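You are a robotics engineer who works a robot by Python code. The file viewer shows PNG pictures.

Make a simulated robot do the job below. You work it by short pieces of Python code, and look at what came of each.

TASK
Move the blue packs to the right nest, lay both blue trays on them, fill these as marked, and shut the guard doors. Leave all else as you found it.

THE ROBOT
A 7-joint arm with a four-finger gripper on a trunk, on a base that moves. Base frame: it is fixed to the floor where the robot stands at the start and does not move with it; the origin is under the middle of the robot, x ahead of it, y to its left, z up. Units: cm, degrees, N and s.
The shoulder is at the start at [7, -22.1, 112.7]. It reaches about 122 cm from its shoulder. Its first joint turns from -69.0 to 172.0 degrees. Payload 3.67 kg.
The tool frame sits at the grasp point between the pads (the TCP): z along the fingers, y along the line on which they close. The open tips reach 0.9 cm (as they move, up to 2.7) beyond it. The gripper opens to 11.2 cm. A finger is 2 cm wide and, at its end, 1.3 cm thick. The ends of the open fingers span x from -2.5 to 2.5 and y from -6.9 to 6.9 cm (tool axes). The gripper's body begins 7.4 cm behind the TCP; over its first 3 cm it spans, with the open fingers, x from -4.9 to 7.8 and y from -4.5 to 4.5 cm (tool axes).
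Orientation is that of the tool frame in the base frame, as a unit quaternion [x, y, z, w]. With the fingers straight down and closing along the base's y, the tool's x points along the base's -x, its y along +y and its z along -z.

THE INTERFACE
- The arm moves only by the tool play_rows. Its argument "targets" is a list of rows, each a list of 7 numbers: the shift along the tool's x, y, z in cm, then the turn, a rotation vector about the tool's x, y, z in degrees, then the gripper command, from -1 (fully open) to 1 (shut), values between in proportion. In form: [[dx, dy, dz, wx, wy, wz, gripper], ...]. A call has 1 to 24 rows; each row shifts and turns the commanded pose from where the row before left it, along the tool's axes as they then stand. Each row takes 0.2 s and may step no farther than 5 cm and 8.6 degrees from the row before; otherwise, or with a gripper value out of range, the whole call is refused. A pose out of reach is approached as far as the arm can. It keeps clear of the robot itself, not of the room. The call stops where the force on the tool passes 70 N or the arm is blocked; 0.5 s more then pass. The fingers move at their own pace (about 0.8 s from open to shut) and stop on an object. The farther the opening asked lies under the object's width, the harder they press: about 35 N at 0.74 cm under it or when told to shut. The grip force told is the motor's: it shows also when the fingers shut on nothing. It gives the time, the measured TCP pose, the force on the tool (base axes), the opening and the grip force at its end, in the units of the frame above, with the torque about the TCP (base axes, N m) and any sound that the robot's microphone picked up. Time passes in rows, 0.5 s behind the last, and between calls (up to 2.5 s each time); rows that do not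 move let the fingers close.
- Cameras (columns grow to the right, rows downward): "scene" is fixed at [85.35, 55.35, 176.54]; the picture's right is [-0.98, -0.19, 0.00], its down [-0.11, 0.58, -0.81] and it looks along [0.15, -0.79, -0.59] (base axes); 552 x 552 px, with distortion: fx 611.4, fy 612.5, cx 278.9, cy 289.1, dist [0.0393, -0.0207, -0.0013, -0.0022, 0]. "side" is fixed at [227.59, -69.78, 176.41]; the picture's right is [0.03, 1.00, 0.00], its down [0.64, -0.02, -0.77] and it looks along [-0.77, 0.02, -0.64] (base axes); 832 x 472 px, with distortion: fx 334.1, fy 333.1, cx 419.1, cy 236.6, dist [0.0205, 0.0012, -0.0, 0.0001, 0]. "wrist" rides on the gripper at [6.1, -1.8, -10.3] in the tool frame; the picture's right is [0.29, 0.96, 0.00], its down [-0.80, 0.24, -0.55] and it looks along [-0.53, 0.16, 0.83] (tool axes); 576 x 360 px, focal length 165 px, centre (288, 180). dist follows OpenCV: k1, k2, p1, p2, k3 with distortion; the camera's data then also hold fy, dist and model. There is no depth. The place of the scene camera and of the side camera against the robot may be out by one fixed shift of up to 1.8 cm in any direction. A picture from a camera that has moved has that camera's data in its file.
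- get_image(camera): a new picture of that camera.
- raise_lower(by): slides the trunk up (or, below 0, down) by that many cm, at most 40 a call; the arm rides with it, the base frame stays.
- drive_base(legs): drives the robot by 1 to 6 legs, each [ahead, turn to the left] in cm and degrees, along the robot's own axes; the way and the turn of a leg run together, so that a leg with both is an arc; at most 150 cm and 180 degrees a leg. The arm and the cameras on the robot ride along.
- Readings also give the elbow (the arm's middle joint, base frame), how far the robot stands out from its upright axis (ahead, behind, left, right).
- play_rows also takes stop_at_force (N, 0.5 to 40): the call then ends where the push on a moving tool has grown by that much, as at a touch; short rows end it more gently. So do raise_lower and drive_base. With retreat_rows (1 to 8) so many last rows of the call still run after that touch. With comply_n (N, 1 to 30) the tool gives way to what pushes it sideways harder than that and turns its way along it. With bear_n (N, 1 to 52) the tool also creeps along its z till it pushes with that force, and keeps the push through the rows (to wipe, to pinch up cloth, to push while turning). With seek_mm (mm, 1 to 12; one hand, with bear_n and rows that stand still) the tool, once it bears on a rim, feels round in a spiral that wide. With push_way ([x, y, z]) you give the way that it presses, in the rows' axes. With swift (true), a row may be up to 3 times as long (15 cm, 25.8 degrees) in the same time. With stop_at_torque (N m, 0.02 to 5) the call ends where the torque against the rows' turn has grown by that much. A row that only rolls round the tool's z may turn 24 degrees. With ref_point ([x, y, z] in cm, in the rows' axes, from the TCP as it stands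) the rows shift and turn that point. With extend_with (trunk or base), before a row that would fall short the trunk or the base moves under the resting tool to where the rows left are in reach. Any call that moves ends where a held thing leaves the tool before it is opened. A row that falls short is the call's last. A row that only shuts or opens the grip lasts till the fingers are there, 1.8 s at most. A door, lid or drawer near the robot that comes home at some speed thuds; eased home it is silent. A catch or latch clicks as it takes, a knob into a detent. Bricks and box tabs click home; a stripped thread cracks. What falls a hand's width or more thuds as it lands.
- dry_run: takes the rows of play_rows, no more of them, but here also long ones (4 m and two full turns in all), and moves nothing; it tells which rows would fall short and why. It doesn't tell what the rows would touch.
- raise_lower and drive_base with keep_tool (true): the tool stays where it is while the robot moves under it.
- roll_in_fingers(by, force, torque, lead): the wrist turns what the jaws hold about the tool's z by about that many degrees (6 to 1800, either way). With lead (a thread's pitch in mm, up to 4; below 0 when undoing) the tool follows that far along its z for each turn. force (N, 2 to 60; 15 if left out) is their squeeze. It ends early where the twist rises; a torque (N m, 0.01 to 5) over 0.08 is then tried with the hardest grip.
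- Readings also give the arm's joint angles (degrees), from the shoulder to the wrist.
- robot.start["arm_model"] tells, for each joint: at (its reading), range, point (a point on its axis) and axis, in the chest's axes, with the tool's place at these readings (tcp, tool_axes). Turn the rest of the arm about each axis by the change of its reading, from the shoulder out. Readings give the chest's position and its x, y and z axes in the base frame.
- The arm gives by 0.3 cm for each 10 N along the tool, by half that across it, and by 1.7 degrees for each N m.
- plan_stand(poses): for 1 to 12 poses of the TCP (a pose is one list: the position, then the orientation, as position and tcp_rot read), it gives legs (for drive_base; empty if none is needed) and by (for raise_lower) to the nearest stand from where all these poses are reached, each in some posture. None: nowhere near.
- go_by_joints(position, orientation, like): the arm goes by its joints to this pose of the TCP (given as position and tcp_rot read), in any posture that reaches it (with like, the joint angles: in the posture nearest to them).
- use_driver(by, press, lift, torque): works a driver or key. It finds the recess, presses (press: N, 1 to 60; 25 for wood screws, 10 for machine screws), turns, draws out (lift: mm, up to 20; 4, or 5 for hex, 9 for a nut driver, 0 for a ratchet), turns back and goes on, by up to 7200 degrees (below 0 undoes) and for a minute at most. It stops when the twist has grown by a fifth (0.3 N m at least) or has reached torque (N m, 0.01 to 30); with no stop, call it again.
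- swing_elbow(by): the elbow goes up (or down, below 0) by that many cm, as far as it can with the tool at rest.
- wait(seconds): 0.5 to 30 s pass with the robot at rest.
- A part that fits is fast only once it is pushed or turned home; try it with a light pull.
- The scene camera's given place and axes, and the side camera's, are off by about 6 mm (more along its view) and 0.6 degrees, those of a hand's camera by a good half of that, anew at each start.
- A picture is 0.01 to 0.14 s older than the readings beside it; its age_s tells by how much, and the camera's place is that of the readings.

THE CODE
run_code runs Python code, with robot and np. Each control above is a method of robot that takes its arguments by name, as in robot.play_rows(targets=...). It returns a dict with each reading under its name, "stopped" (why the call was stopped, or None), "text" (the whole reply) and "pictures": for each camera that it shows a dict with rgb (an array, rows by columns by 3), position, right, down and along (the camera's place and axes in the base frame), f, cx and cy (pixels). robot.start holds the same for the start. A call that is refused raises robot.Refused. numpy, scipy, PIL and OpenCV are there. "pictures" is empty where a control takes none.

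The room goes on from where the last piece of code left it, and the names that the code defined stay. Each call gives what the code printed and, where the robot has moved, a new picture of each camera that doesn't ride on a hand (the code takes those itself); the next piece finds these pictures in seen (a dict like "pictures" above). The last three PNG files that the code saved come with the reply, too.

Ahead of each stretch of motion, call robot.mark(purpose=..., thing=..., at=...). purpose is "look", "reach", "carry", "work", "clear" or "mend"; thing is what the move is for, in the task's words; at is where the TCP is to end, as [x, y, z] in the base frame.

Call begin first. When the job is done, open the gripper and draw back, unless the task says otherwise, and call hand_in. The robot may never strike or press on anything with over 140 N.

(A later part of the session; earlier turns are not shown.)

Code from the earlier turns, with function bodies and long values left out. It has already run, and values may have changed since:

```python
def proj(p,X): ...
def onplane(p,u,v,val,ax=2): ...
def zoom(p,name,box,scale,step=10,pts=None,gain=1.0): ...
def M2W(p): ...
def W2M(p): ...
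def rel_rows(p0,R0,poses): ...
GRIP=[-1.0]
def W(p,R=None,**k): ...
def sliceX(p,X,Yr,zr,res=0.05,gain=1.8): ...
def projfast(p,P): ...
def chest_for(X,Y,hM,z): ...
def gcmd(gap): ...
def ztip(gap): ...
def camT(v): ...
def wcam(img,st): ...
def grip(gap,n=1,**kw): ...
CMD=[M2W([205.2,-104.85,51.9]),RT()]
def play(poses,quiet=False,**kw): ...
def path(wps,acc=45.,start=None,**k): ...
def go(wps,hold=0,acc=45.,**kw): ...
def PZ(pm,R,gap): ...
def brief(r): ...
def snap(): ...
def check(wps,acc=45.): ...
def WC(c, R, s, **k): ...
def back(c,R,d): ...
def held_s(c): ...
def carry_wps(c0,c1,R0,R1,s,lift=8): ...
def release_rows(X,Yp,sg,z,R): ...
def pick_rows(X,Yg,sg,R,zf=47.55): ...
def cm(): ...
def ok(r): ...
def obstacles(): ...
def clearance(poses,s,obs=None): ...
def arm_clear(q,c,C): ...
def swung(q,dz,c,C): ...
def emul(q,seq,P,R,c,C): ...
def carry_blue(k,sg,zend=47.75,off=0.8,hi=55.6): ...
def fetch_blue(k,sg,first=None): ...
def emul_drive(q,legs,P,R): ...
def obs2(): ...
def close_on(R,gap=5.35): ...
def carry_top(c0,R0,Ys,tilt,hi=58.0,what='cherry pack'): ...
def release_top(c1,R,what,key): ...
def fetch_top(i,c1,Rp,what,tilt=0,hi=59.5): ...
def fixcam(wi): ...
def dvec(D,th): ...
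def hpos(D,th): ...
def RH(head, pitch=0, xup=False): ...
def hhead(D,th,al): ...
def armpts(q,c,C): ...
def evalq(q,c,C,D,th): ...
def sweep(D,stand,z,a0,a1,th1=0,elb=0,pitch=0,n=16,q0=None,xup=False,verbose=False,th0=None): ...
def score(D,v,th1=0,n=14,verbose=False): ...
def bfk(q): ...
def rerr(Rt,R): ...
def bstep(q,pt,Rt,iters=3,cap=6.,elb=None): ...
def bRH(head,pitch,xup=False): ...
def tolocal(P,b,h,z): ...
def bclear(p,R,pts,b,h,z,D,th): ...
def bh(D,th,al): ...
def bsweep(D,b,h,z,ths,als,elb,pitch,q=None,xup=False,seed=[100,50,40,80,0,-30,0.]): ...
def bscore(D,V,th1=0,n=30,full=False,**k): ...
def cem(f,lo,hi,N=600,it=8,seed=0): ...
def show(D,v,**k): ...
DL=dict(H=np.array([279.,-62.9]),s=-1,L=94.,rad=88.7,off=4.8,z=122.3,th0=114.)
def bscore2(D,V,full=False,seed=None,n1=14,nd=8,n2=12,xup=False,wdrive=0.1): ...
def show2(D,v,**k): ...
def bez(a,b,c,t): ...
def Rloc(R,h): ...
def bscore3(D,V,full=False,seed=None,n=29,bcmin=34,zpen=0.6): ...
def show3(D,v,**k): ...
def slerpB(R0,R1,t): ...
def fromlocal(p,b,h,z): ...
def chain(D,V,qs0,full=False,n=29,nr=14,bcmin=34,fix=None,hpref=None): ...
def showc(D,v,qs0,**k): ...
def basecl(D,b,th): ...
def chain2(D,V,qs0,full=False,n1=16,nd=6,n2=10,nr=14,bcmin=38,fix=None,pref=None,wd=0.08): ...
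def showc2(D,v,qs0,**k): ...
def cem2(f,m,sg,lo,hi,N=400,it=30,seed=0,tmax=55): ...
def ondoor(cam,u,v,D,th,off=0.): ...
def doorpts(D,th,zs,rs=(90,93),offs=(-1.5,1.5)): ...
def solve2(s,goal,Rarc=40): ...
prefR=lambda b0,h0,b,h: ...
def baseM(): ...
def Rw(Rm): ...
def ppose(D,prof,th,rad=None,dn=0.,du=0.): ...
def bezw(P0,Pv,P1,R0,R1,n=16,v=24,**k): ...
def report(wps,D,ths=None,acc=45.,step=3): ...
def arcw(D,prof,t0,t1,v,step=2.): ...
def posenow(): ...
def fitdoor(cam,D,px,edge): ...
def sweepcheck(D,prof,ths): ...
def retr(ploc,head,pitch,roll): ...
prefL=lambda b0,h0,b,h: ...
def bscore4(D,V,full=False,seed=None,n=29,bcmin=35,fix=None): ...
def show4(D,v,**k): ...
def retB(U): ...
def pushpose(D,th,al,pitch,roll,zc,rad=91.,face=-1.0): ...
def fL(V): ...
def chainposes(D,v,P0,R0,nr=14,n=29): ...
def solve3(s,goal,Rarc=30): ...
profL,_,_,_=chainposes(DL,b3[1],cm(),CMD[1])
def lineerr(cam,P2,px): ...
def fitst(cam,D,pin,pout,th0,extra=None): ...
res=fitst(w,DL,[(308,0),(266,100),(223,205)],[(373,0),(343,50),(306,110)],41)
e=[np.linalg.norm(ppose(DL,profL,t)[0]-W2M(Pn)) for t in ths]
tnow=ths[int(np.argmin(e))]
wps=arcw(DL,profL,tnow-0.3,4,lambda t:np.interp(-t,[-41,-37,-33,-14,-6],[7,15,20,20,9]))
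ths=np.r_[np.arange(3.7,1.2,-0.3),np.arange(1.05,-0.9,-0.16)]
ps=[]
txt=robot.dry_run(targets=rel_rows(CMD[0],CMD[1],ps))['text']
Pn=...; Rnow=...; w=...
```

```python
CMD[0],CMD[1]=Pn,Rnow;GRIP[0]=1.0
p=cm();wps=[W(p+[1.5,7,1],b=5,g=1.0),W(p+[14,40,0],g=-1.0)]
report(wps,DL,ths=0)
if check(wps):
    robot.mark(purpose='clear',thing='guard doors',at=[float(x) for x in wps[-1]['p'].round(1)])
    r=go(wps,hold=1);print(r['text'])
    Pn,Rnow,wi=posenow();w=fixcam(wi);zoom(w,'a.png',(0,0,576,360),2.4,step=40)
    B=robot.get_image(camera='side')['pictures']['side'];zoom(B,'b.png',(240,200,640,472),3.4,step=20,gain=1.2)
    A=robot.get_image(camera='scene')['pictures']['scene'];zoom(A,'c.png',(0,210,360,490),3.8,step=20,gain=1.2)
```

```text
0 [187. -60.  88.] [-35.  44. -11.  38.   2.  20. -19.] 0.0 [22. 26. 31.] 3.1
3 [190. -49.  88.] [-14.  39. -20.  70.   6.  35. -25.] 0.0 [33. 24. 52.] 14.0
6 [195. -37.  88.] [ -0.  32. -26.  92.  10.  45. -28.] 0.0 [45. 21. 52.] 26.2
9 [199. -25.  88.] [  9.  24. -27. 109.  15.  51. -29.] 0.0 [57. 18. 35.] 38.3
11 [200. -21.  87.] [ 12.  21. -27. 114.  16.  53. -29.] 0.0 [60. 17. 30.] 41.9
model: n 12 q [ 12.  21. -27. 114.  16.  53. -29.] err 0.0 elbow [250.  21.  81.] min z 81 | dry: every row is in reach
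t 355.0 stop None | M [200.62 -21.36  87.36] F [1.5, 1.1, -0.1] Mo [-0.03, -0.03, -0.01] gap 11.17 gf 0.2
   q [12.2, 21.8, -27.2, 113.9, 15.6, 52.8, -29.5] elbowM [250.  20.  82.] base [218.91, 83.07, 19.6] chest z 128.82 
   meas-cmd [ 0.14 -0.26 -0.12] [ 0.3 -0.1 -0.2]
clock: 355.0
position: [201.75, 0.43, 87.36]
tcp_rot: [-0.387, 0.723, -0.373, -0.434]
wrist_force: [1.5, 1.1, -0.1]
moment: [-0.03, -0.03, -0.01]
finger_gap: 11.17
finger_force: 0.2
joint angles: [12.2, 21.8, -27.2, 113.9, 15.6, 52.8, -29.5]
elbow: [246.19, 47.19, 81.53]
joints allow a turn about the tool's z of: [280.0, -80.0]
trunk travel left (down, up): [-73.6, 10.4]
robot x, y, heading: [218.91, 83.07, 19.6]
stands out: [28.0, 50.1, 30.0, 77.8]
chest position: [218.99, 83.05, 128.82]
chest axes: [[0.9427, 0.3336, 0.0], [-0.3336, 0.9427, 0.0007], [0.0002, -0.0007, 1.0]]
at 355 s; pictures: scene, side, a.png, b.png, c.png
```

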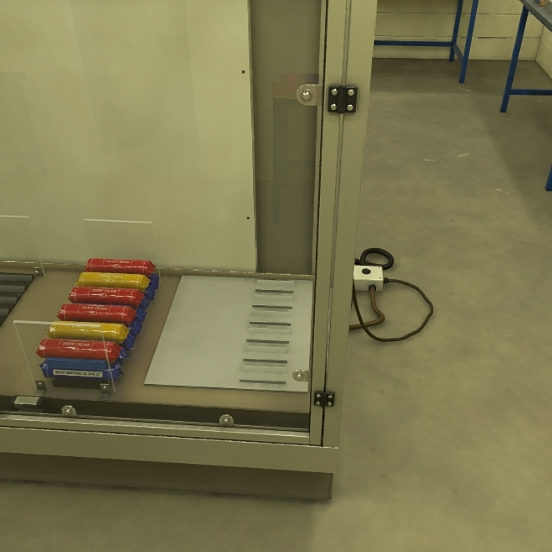

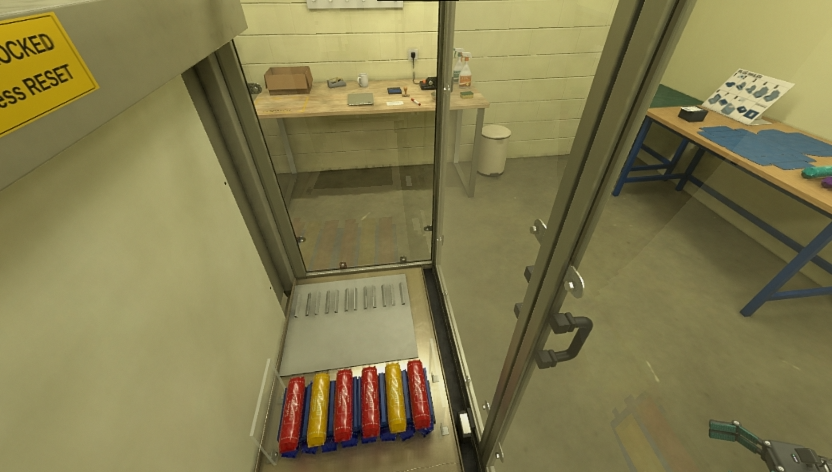

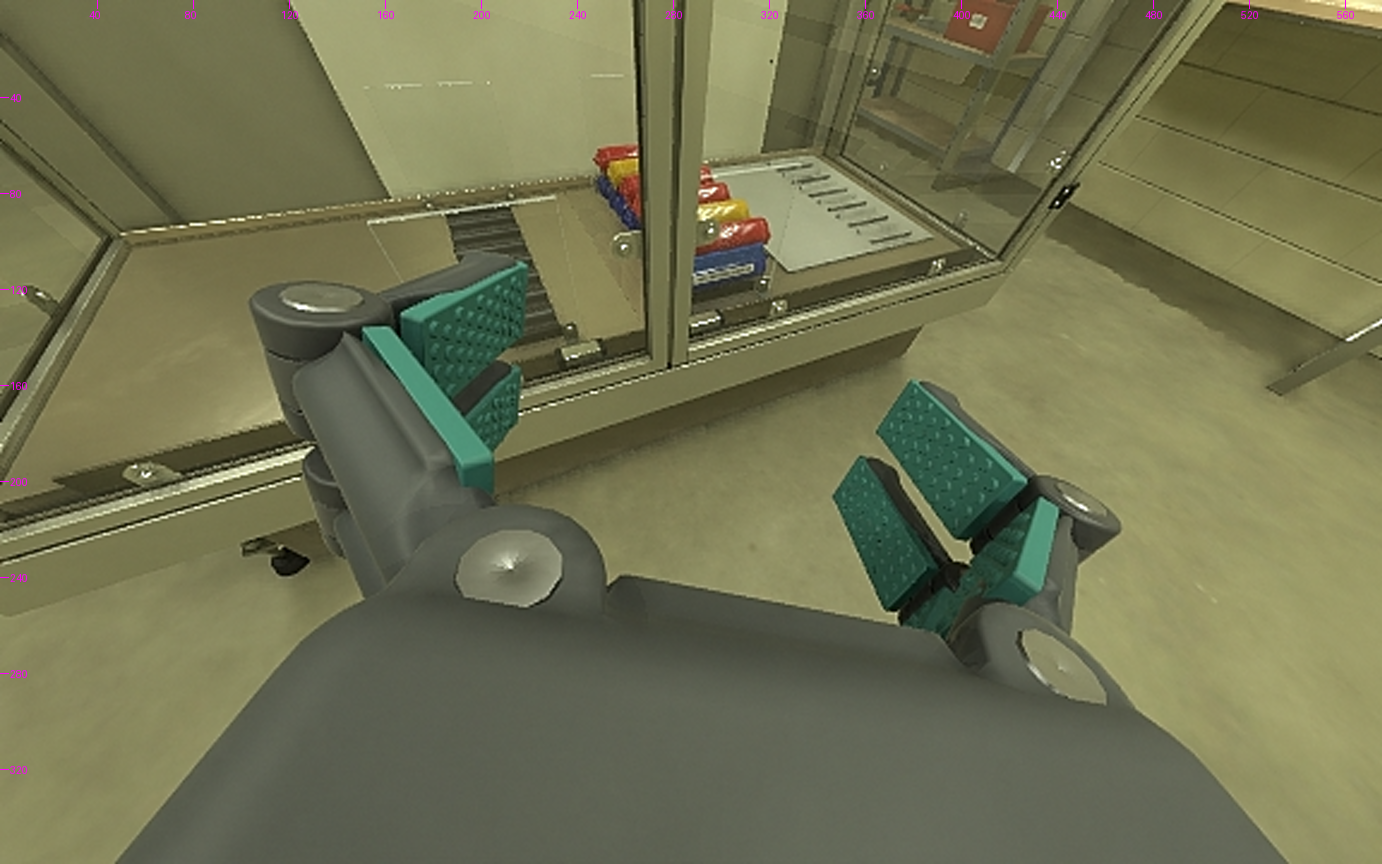

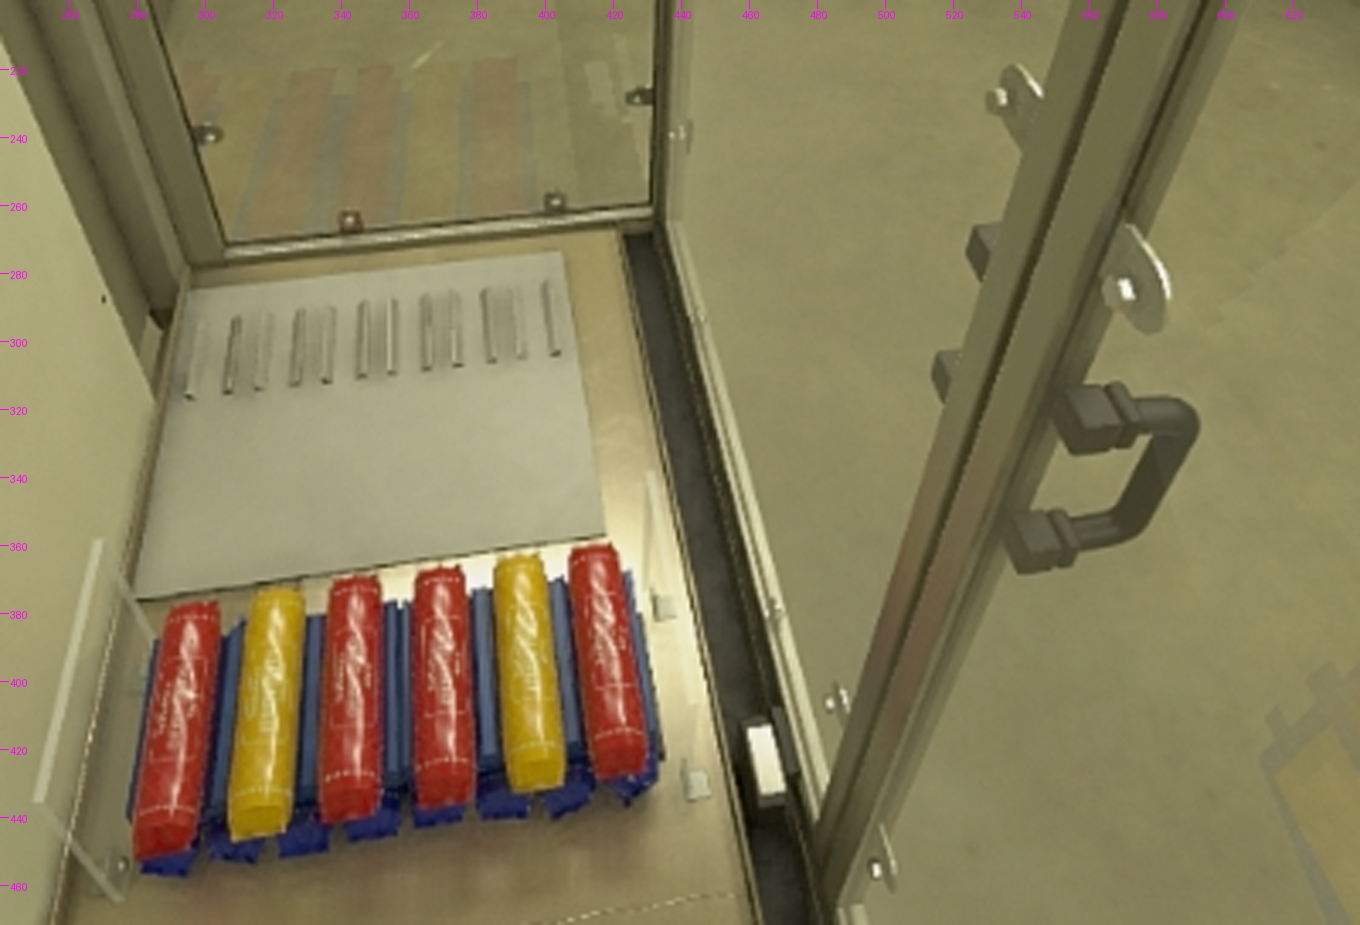

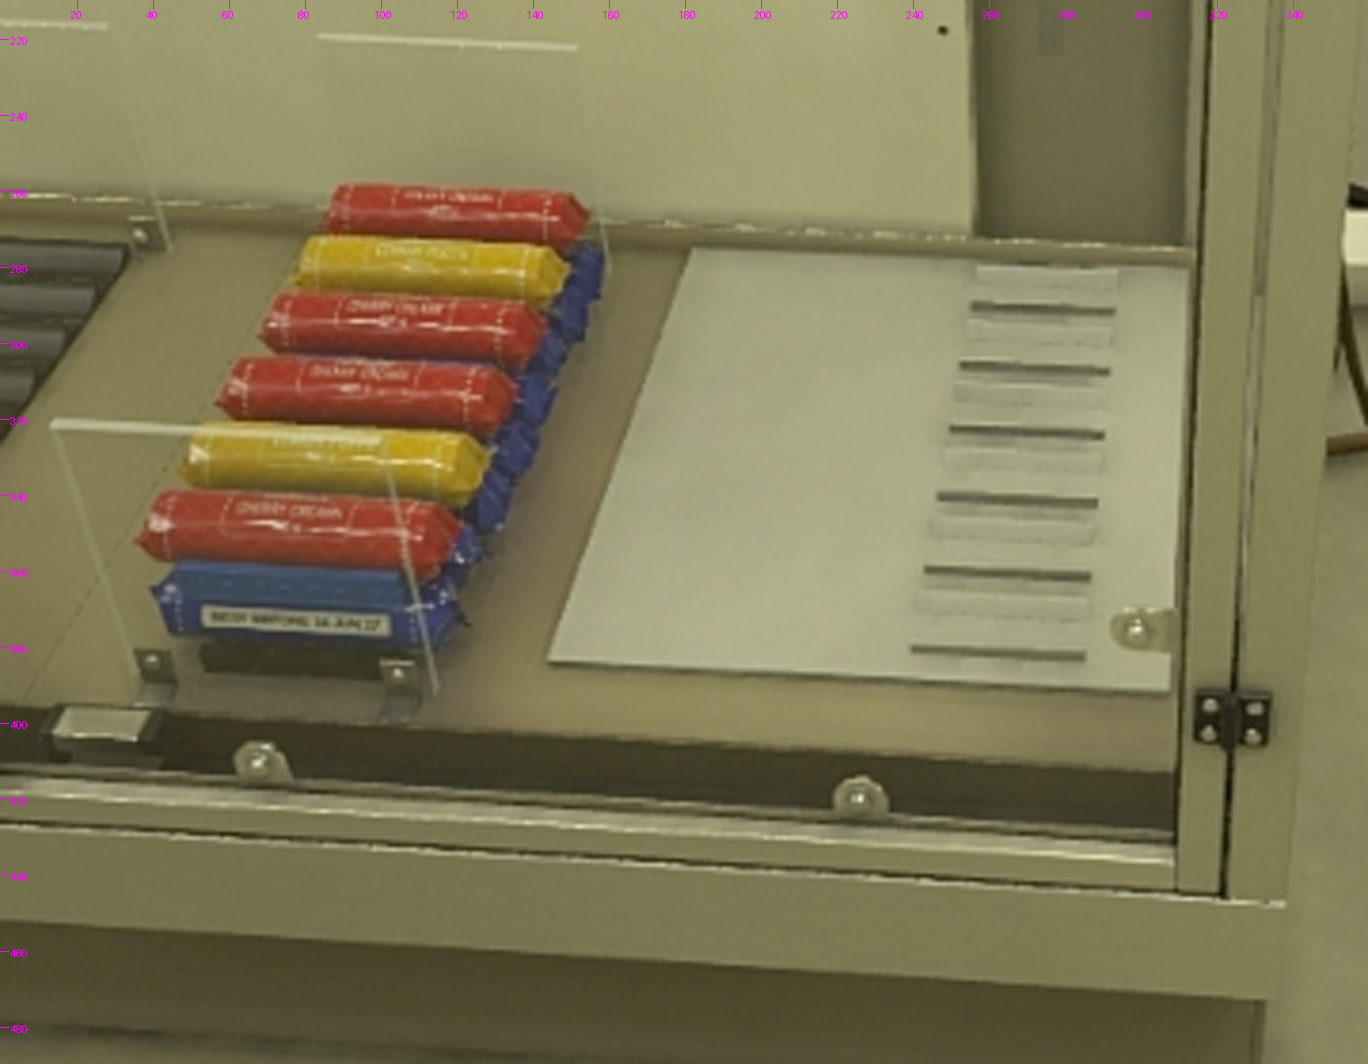

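Request:
hand_in()

```text
Handed in.
```

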